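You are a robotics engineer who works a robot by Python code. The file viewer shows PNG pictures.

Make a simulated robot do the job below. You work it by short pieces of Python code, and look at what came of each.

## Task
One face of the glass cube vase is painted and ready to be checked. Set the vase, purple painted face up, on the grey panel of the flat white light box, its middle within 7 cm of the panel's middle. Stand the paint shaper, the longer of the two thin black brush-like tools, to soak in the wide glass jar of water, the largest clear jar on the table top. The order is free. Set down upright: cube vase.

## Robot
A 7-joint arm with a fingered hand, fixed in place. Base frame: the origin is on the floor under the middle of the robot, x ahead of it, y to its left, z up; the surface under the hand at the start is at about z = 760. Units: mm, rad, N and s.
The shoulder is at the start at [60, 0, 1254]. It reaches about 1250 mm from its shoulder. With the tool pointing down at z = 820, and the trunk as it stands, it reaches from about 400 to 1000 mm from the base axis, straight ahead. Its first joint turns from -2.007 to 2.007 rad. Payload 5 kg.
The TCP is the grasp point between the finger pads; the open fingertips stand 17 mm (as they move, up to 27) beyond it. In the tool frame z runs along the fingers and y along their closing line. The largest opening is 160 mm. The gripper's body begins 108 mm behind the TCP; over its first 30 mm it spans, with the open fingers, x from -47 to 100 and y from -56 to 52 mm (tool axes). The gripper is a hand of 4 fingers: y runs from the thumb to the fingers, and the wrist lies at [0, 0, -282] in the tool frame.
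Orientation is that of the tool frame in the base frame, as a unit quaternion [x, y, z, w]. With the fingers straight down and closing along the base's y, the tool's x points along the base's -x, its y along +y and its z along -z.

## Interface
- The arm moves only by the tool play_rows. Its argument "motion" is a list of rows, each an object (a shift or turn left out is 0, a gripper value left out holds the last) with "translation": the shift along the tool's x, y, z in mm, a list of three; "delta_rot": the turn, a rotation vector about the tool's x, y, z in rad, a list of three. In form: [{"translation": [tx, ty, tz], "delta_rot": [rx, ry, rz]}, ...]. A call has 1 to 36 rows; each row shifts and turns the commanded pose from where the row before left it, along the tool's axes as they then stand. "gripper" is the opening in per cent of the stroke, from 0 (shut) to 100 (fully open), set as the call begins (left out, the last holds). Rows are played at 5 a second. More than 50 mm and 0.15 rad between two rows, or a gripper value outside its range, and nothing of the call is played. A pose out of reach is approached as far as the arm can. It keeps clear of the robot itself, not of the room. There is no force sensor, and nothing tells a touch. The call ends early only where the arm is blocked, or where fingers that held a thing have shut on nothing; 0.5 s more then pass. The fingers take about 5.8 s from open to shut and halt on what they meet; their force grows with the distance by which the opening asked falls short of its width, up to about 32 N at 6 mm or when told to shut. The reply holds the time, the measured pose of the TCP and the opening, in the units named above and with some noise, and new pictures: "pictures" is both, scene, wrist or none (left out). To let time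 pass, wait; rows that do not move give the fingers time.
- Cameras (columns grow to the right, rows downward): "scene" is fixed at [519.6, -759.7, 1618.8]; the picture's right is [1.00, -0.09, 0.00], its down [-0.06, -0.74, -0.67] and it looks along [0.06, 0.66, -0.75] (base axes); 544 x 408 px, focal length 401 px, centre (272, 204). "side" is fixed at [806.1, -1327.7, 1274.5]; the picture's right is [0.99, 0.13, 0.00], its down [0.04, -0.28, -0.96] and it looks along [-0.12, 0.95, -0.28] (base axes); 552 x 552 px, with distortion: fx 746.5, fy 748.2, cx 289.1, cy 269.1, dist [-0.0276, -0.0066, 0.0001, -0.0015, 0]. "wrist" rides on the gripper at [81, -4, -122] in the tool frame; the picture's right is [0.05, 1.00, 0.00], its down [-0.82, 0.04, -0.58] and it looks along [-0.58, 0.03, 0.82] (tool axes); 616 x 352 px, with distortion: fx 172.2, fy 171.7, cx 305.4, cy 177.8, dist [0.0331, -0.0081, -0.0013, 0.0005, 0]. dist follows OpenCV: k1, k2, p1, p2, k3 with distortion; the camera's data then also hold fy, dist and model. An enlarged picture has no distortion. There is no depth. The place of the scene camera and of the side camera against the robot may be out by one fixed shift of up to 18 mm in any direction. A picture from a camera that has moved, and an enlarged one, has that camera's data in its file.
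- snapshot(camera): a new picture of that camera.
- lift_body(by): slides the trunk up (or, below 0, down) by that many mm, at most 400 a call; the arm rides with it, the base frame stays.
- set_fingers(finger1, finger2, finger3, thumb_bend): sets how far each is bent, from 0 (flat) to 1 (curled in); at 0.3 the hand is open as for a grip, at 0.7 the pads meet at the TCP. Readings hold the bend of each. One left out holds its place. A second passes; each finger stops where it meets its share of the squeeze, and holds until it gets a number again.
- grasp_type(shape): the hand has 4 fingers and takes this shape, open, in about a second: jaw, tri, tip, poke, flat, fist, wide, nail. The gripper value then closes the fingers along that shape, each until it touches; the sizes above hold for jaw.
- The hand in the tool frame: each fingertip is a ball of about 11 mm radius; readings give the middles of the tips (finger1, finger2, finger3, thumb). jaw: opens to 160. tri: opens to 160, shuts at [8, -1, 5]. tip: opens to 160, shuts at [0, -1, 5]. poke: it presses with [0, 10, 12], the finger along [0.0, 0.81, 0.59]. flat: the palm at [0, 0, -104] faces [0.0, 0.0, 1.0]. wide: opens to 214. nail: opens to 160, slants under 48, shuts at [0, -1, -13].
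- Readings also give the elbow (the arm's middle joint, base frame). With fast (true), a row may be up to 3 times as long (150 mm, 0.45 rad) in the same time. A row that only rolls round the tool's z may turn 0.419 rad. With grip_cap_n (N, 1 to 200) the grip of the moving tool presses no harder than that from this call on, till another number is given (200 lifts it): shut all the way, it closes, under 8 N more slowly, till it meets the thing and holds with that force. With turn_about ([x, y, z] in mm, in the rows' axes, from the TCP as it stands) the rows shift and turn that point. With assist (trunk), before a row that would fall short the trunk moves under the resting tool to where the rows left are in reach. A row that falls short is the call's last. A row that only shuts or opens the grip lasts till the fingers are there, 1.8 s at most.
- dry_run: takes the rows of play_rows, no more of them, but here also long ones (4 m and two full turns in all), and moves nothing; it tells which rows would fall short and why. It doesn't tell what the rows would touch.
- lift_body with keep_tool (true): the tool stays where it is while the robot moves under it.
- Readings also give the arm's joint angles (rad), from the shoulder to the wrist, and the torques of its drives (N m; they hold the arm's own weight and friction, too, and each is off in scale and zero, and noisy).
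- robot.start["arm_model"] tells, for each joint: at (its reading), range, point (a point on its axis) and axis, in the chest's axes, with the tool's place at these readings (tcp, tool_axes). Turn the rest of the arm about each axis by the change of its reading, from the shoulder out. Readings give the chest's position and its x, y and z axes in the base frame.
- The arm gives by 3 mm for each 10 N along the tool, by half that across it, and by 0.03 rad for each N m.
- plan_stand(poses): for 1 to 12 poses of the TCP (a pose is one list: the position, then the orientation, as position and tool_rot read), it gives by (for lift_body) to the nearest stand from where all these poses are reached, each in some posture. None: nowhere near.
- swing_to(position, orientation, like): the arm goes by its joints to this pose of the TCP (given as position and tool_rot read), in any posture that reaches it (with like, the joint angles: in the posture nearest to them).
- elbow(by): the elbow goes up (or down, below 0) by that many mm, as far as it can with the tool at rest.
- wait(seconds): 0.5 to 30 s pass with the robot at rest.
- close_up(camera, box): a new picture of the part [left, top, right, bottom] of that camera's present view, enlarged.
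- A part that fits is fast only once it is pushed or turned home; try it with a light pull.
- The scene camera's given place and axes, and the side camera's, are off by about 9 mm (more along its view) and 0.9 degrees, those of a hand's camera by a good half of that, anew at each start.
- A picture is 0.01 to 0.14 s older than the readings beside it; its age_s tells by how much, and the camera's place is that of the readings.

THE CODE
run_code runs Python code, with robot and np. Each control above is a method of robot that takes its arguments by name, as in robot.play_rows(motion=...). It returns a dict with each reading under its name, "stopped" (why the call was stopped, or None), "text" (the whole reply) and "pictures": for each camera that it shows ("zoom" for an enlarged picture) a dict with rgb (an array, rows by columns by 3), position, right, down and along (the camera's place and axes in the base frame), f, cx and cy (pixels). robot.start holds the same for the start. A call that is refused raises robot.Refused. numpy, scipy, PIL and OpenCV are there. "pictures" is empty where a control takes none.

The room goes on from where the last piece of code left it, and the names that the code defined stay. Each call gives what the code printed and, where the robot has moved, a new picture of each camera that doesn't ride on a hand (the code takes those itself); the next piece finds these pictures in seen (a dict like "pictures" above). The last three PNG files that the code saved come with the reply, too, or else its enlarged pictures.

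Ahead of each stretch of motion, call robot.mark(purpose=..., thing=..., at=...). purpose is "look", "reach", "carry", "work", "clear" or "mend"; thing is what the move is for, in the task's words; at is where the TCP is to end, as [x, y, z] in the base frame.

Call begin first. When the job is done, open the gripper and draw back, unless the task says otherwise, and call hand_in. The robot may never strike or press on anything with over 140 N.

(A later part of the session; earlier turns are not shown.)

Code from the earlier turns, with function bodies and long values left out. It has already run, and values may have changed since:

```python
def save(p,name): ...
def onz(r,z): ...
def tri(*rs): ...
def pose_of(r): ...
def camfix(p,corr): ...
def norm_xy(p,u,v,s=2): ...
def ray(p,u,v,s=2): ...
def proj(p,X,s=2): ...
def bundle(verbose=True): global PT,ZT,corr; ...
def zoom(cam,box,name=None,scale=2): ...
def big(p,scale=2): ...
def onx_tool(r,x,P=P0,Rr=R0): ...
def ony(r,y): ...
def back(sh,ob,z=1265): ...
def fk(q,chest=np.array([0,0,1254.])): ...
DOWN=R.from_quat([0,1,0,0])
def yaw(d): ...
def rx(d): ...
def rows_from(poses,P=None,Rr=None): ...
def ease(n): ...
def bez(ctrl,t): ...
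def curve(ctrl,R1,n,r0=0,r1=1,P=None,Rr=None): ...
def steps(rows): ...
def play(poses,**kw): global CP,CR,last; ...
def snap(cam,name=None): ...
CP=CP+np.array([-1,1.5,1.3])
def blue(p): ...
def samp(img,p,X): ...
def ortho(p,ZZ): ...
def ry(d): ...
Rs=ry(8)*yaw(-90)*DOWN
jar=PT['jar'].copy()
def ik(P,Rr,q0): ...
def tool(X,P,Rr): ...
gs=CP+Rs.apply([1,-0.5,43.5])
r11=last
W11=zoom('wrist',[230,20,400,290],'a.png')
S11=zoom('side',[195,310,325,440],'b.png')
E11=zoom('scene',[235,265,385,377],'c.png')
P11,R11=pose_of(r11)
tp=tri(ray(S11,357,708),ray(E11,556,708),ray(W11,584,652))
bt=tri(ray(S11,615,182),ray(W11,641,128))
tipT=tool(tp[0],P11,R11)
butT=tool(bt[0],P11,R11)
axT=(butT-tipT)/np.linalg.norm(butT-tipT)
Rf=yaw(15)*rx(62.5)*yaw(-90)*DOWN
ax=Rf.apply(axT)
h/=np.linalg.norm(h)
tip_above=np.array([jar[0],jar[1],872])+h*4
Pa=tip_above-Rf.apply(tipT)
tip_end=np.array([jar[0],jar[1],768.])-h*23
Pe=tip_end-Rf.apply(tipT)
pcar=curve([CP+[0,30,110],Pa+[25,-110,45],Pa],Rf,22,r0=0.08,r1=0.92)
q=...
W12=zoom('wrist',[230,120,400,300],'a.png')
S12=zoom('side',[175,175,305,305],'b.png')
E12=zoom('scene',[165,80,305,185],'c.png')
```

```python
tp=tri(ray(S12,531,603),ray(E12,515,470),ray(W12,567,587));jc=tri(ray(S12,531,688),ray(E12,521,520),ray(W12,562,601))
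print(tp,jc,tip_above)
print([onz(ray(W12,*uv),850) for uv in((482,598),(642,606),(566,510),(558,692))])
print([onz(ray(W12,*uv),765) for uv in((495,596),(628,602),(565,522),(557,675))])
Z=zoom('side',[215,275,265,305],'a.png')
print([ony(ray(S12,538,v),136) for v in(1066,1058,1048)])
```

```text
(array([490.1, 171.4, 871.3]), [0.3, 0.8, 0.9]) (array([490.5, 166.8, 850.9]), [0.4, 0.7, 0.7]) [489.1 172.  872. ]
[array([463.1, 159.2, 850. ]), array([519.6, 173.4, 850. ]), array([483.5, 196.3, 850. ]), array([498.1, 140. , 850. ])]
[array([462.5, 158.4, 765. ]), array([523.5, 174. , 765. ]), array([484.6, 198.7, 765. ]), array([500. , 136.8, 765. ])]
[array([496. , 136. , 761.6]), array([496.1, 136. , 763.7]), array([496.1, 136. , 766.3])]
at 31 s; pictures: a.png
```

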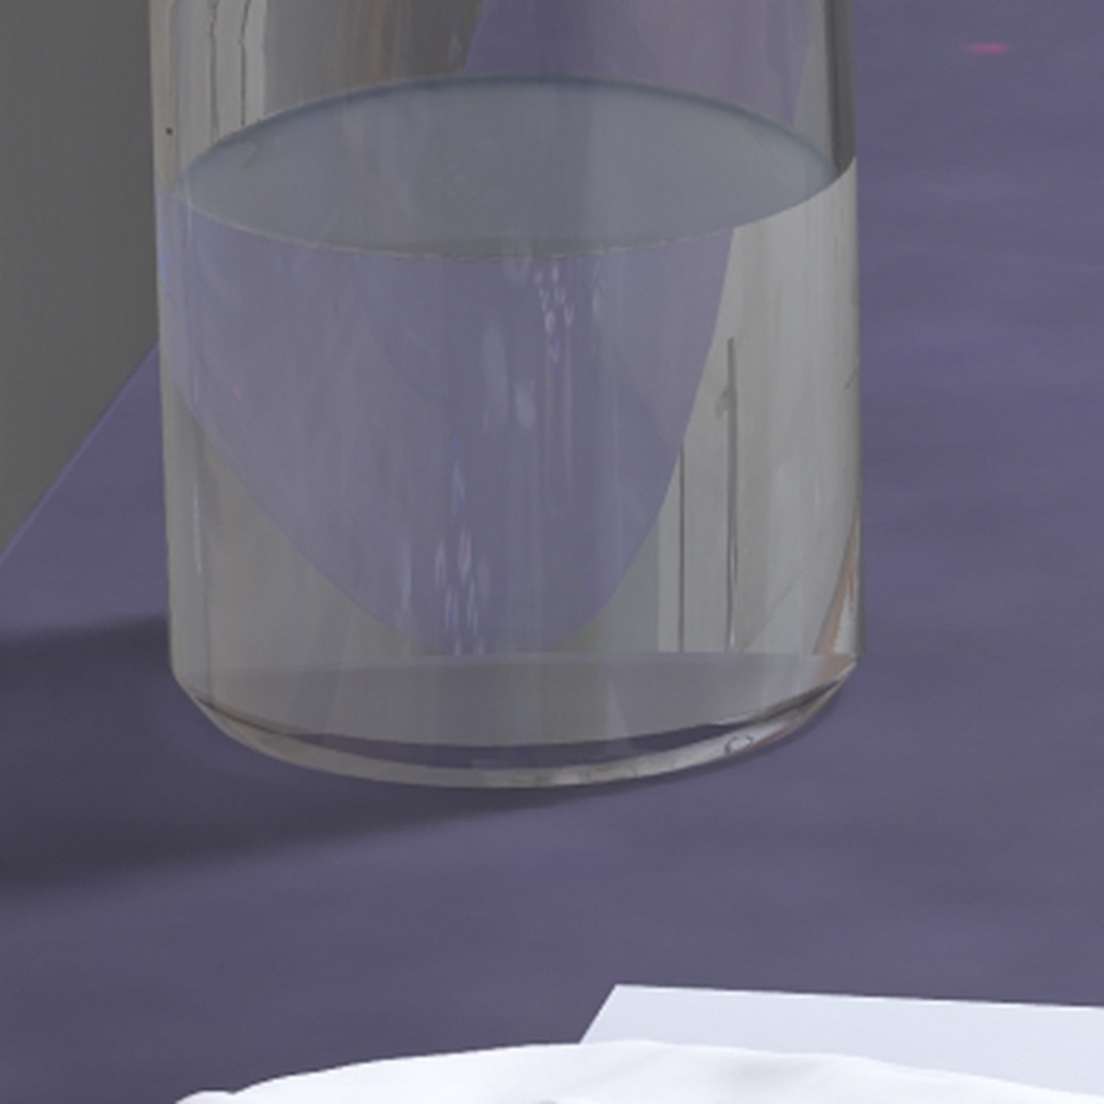

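```python
tip_end=np.array([jc[0][0],jc[0][1],768.])-h*23.5
Pe=CP+(tip_end-tp[0])
robot.mark(purpose='carry',thing='paint shaper',at=Pe.tolist())
play(curve([Pe],Rf,10));r13=last
W13=zoom('wrist',[230,120,400,300],'a.png')
S13=zoom('side',[175,180,305,310],'b.png')
E13=zoom('scene',[165,80,305,185],'c.png')
```

```text
t: 33.2
position: [478.0, 205.5, 903.0]
tool_rot: [0.52, 0.678, 0.317, -0.412]
finger_gap: 0.6
shape: jaw
bend: [0.69, 0.69, 0.7, 0.7]
fingertips: [[30.4, 11.6, 7.0], [-0.7, 11.1, 6.9], [-30.3, 11.1, 7.2], [0.1, -14.6, 4.8]]
joint angles: [0.506, 1.075, 0.466, 2.152, 0.89, 0.735, -1.319]
joint torques: [-3.14, -59.32, 0.08, -1.62, 0.86, 2.3, -0.1]
elbow: [469.1, -205.4, 1457.2]
joints allow a turn about the tool's z of: [4.538, -3.316]
trunk travel left (down, up): [-609.0, 381.0]
chest position: [0.8, -0.3, 1253.5]
chest axes: [[1.0, 0.0, -0.0002], [0.0, 1.0, 0.0], [0.0002, 0.0, 1.0]]
stopped None err [-1.5 -1.7 -0.1] [ 0.1 -0.  -0. ]
at 33 s; pictures: scene, side, a.png, b.png, c.png
```

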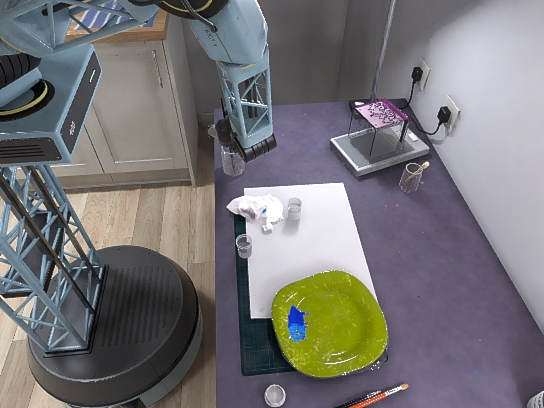

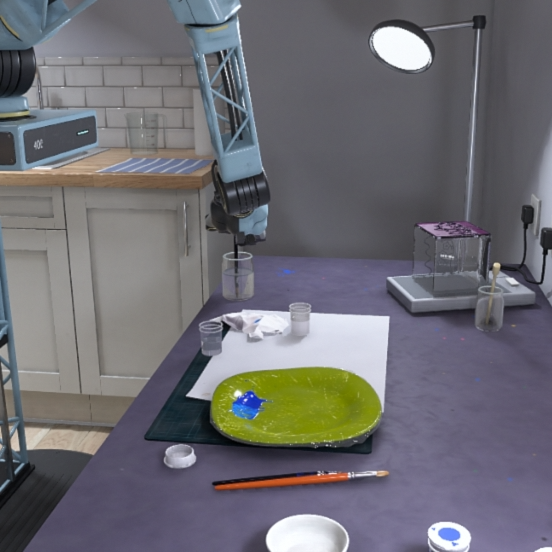

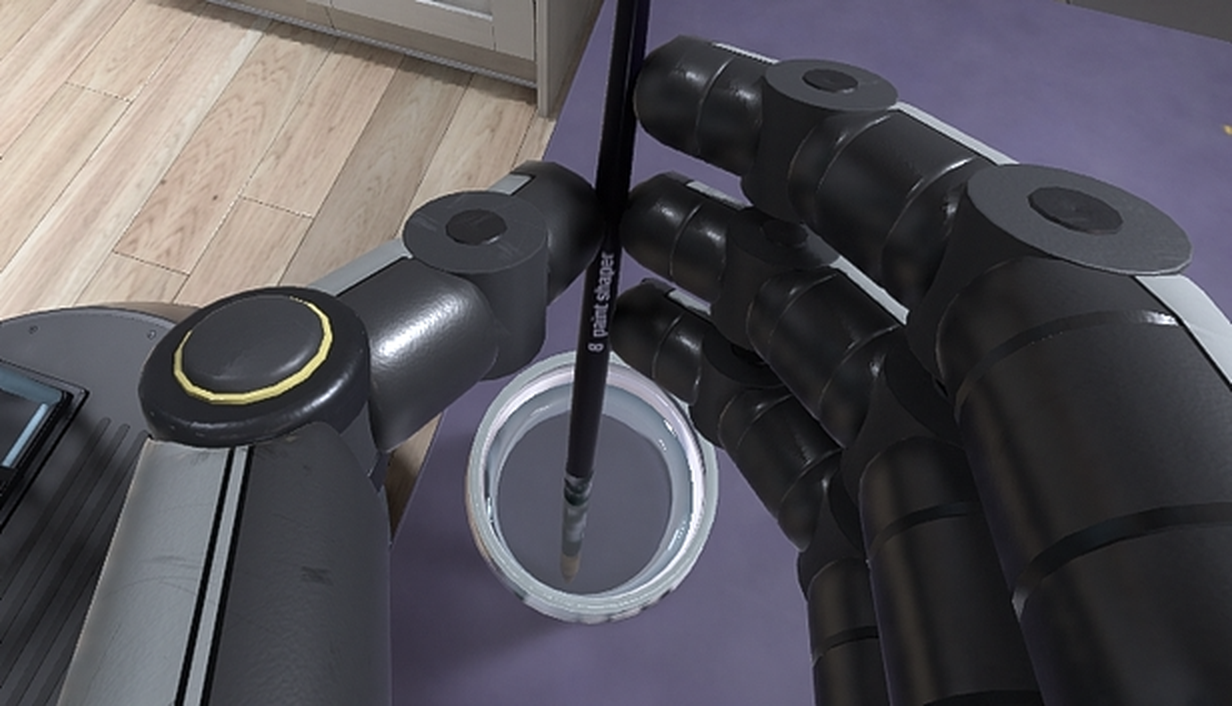

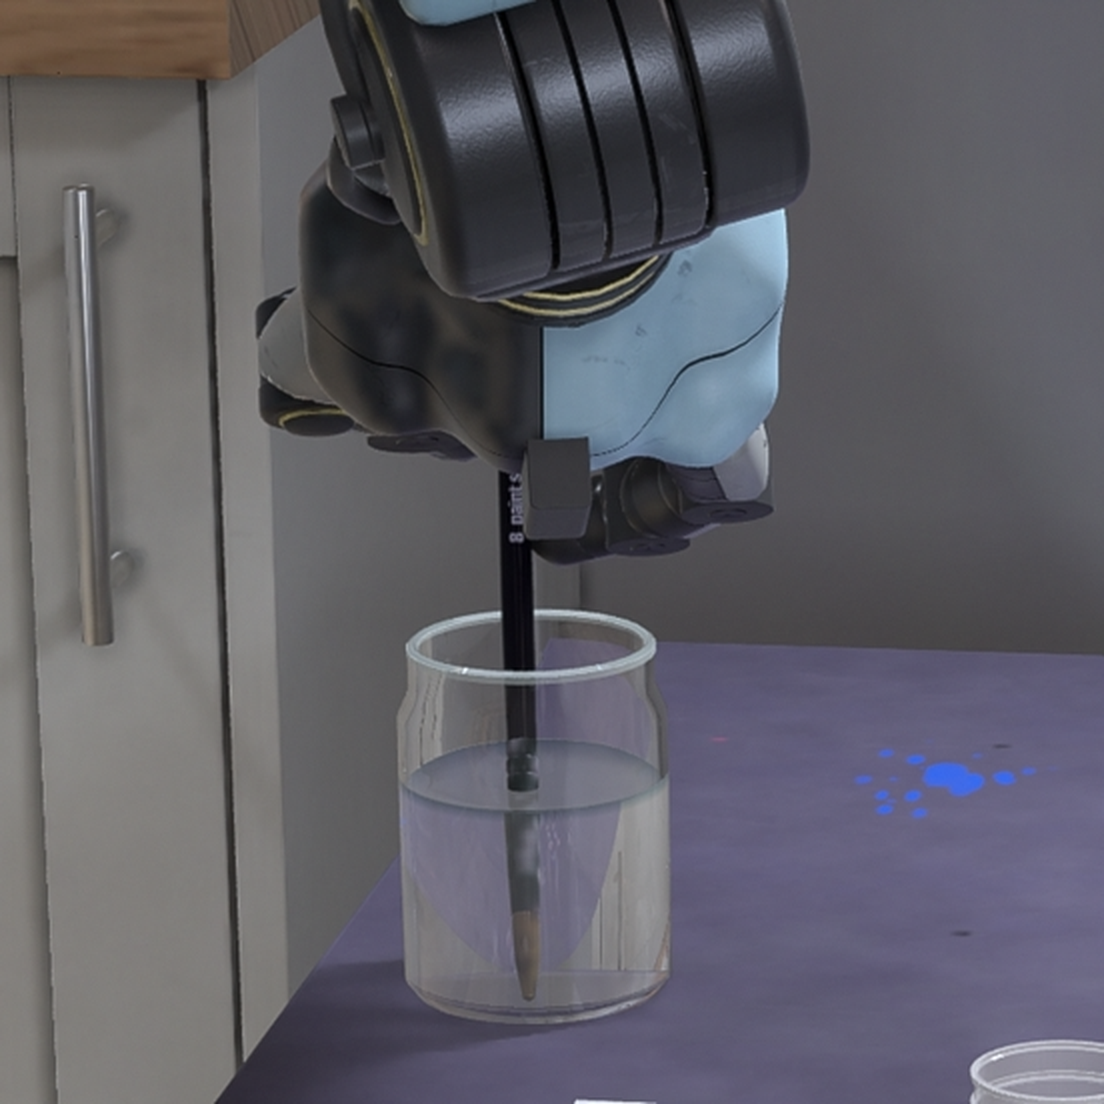

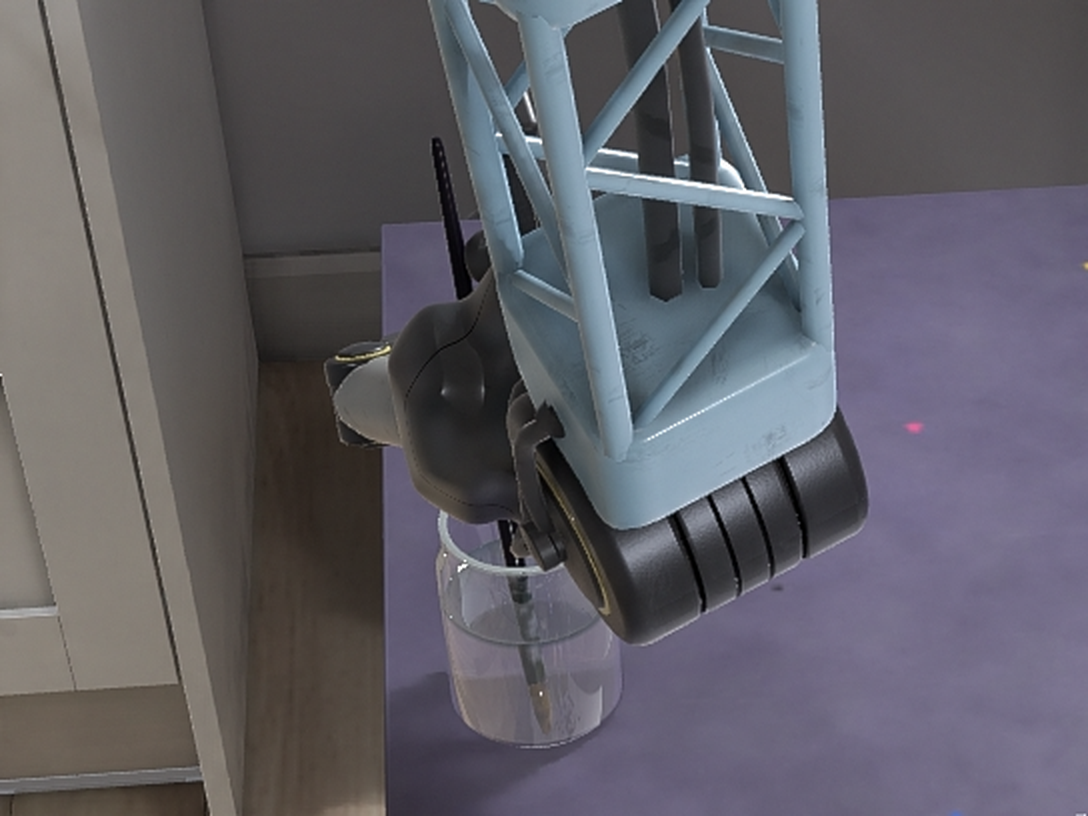

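```python
Pr=Pe-Rf.apply([0,0,120])+[0,0,45]
robot.mark(purpose='clear',thing='paint shaper',at=Pr.tolist())
play([(Pe,Rf)],gripper=20)
W14=zoom('wrist',[230,60,400,300],'a.png')
S14=zoom('side',[175,180,305,310],'b.png')
E14=zoom('scene',[165,80,305,185],'c.png')
```

```text
t: 34.8
position: [477.9, 205.5, 903.2]
tool_rot: [0.521, 0.677, 0.317, -0.411]
finger_gap: 30.4
shape: jaw
bend: [0.62, 0.62, 0.62, 0.63]
fingertips: [[30.0, 26.1, 7.0], [-0.5, 25.3, 7.1], [-29.5, 26.3, 5.7], [0.5, -28.1, 4.8]]
joint angles: [0.506, 1.073, 0.466, 2.154, 0.89, 0.733, -1.319]
joint torques: [-2.79, -58.17, -0.14, -2.3, 0.86, 2.2, -0.07]
elbow: [471.5, -205.2, 1458.1]
joints allow a turn about the tool's z of: [4.538, -3.316]
trunk travel left (down, up): [-609.0, 381.0]
chest position: [0.7, -0.3, 1253.5]
chest axes: [[1.0, 0.0, -0.0001], [0.0, 1.0, 0.0], [0.0001, 0.0, 1.0]]
stopped None err [-1.6 -1.7  0.1] [ 0.1 -0.  -0.2]
at 35 s; pictures: scene, side, a.png, b.png, c.png
```

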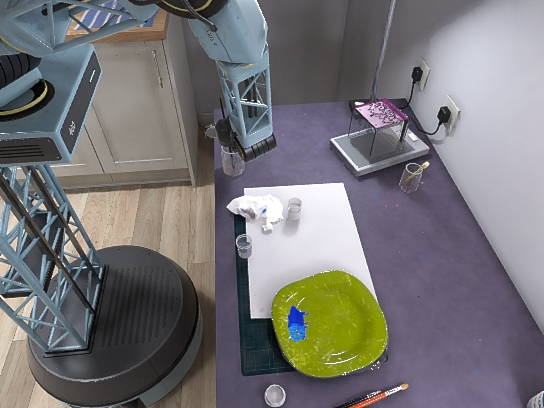

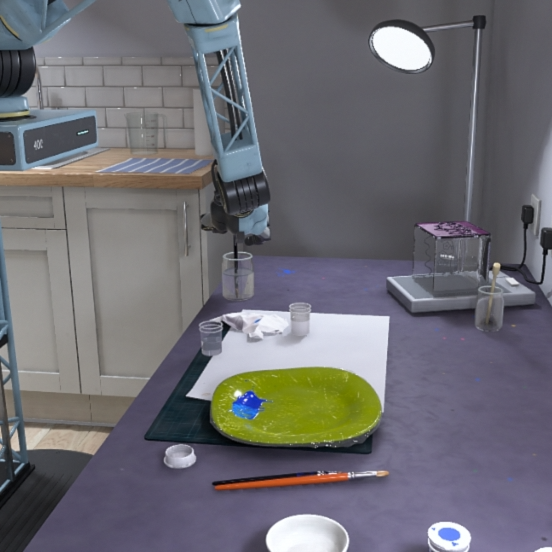

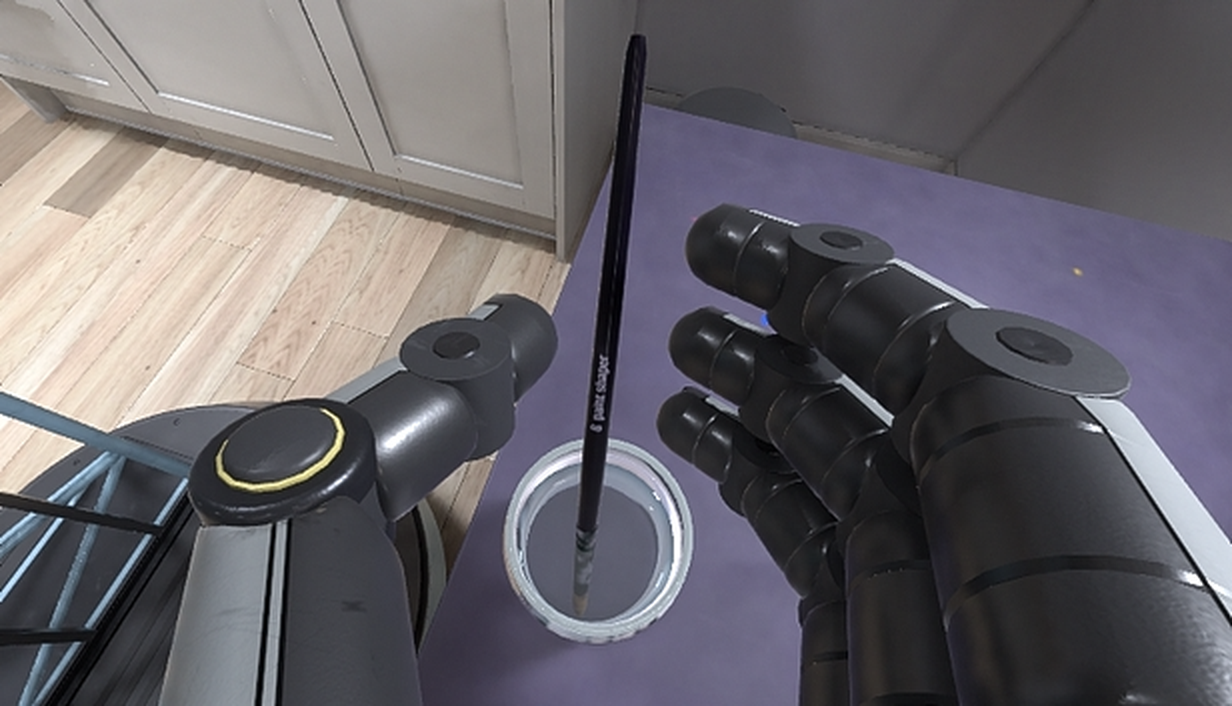

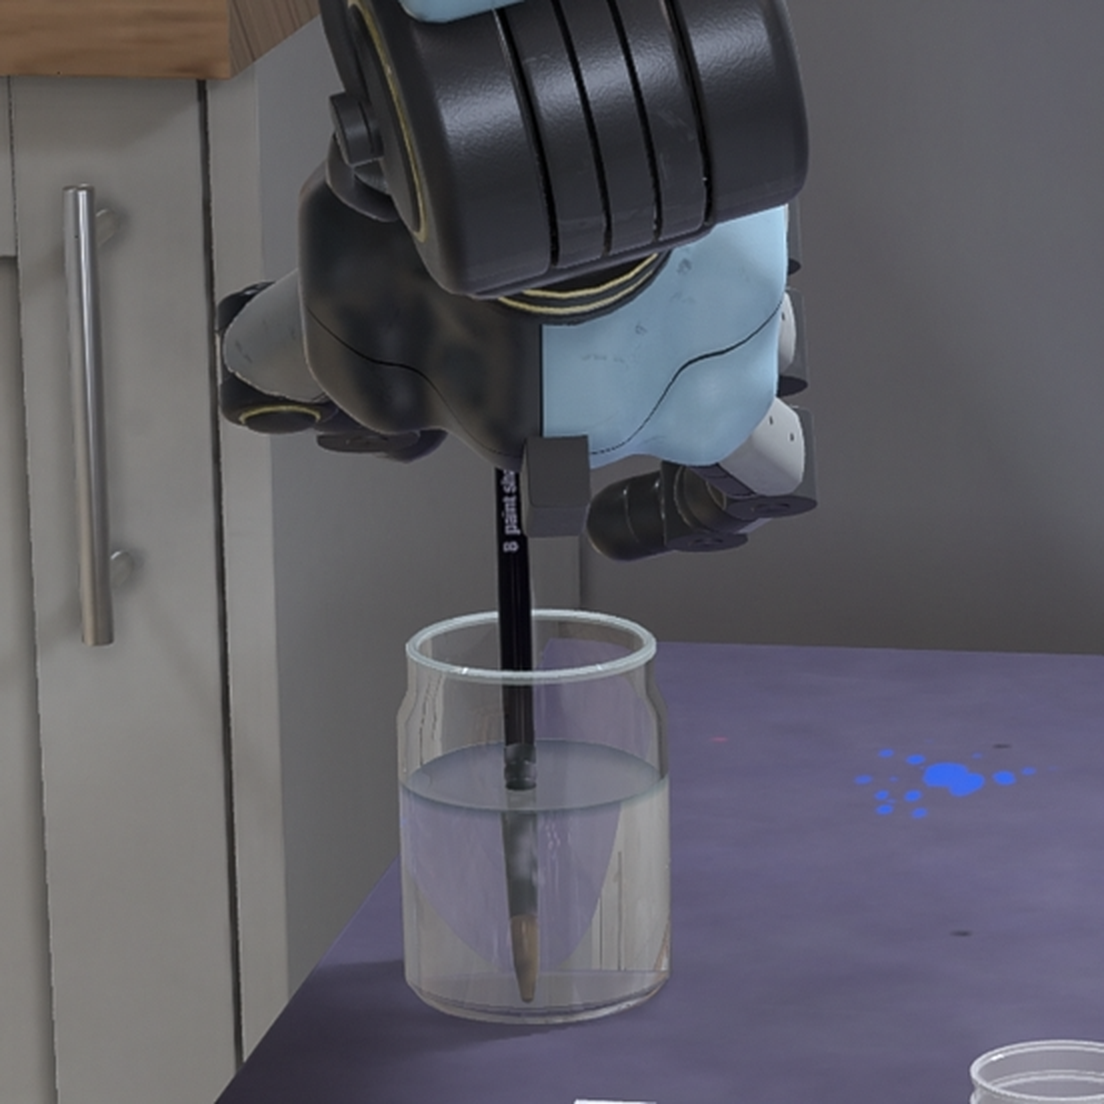

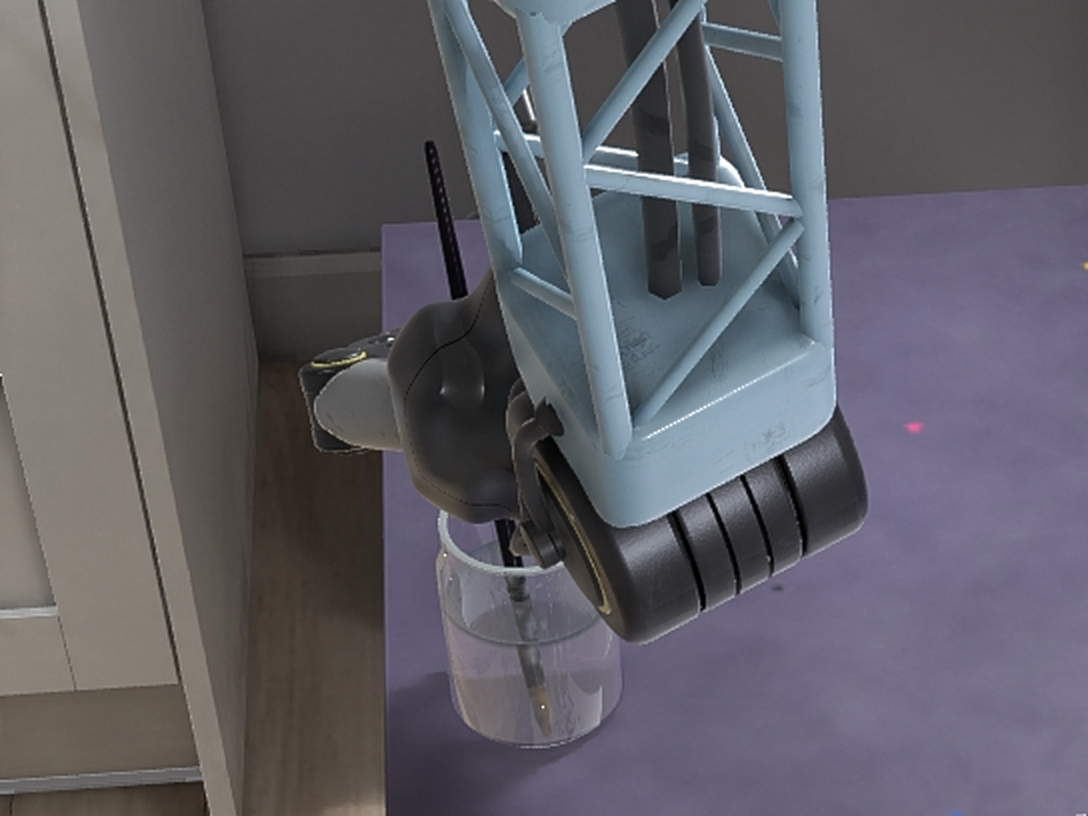

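```python
Pr=Pe-Rf.apply([0,0,150])+[50,0,50]
robot.mark(purpose='clear',thing='paint shaper',at=Pr.tolist())
pr=curve([Pe-Rf.apply([0,0,70])+[0,0,15],Pr],Rf,11)
t=robot.dry_run(motion=rows_from(pr))['text'];print(t)
if t.startswith('every'): play(pr,gripper=60)
S15=zoom('side',[175,180,325,330],'a.png')
E15=zoom('scene',[315,80,455,185],'b.png')
W15=snap('wrist','c.png')
```

```text
every row is in reach
fingertips at the last pose, as now bent (base frame): [[584.0, 104.0, 1045.0], [588.0, 91.0, 1019.0], [592.0, 77.0, 993.0], [536.0, 75.0, 1020.0]]
t: 37.4
position: [565.0, 78.7, 1021.1]
tool_rot: [0.52, 0.679, 0.316, -0.411]
finger_gap: 96.7
shape: jaw
bend: [0.46, 0.46, 0.46, 0.47]
fingertips: [[30.4, 58.4, 7.0], [-0.1, 58.9, 6.7], [-30.1, 58.0, 6.7], [-0.2, -60.4, 5.3]]
joint angles: [0.578, 0.848, 0.37, 1.977, 0.709, 1.119, -1.079]
joint torques: [-2.09, -60.07, -1.34, -6.04, 1.32, 2.1, -0.1]
elbow: [404.4, -207.3, 1553.5]
joints allow a turn about the tool's z of: [4.363, -3.316]
trunk travel left (down, up): [-609.0, 381.0]
chest position: [-1.3, 0.5, 1254.2]
chest axes: [[1.0, 0.0, -0.0001], [0.0, 1.0, 0.0], [0.0001, 0.0, 1.0]]
stopped None err [ 1.  -0.  -1.2] [-0.  -0.1  0. ]
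at 37 s; pictures: scene, side, a.png, b.png, c.png
```

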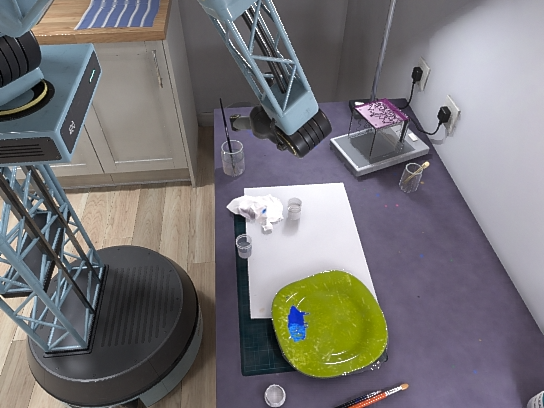

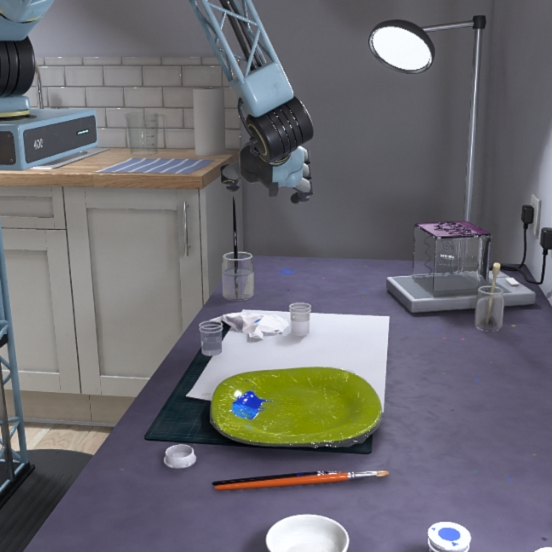

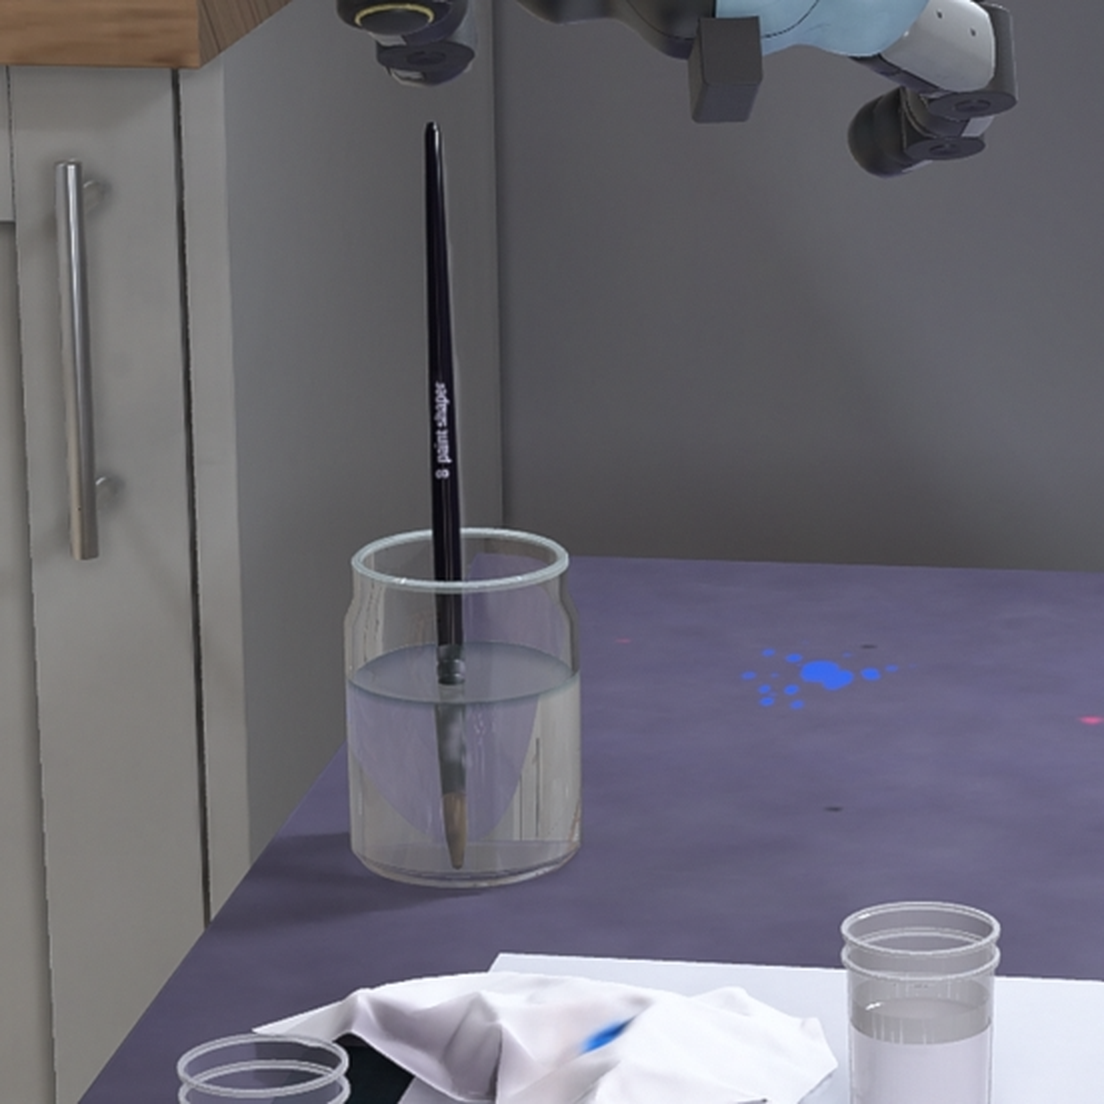

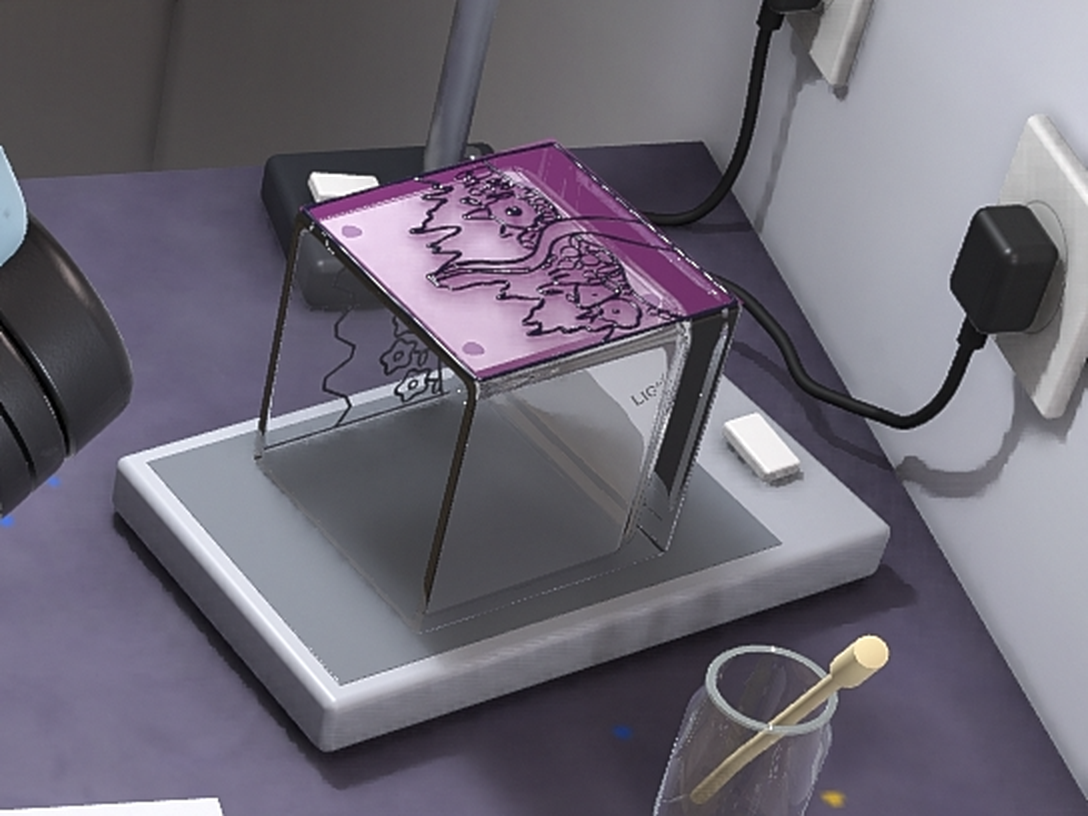

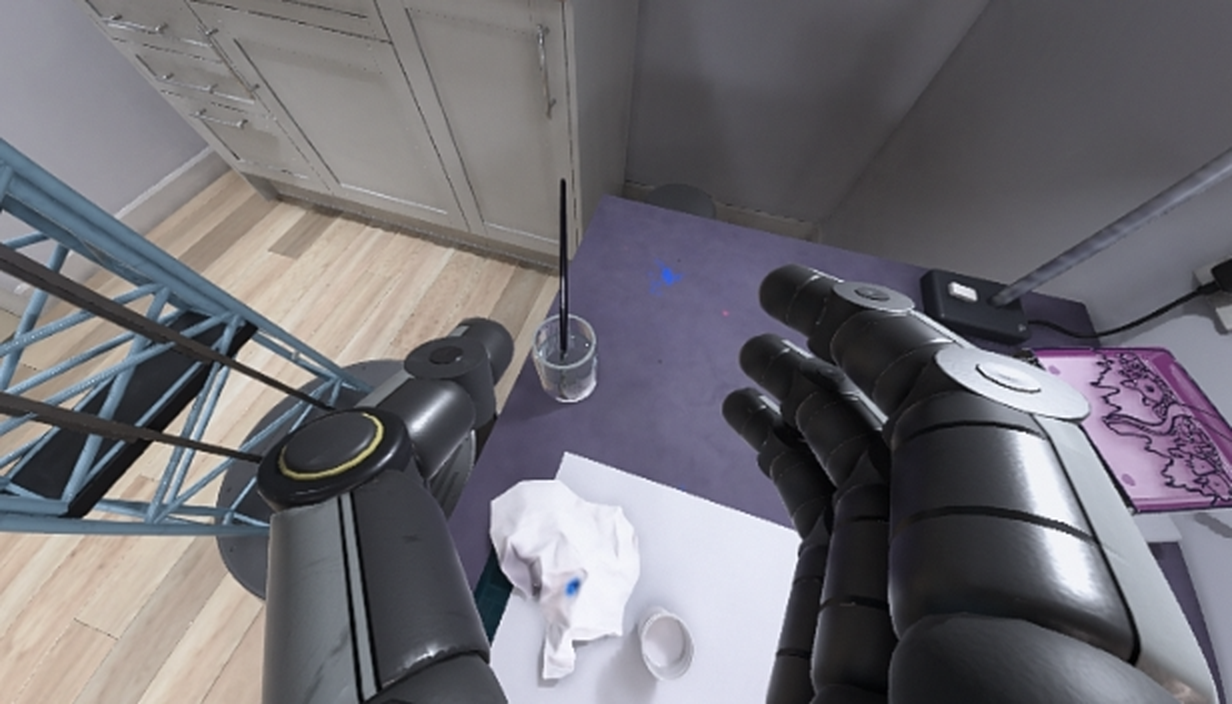

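Request:
hand_in()

```text
Handed in.
```

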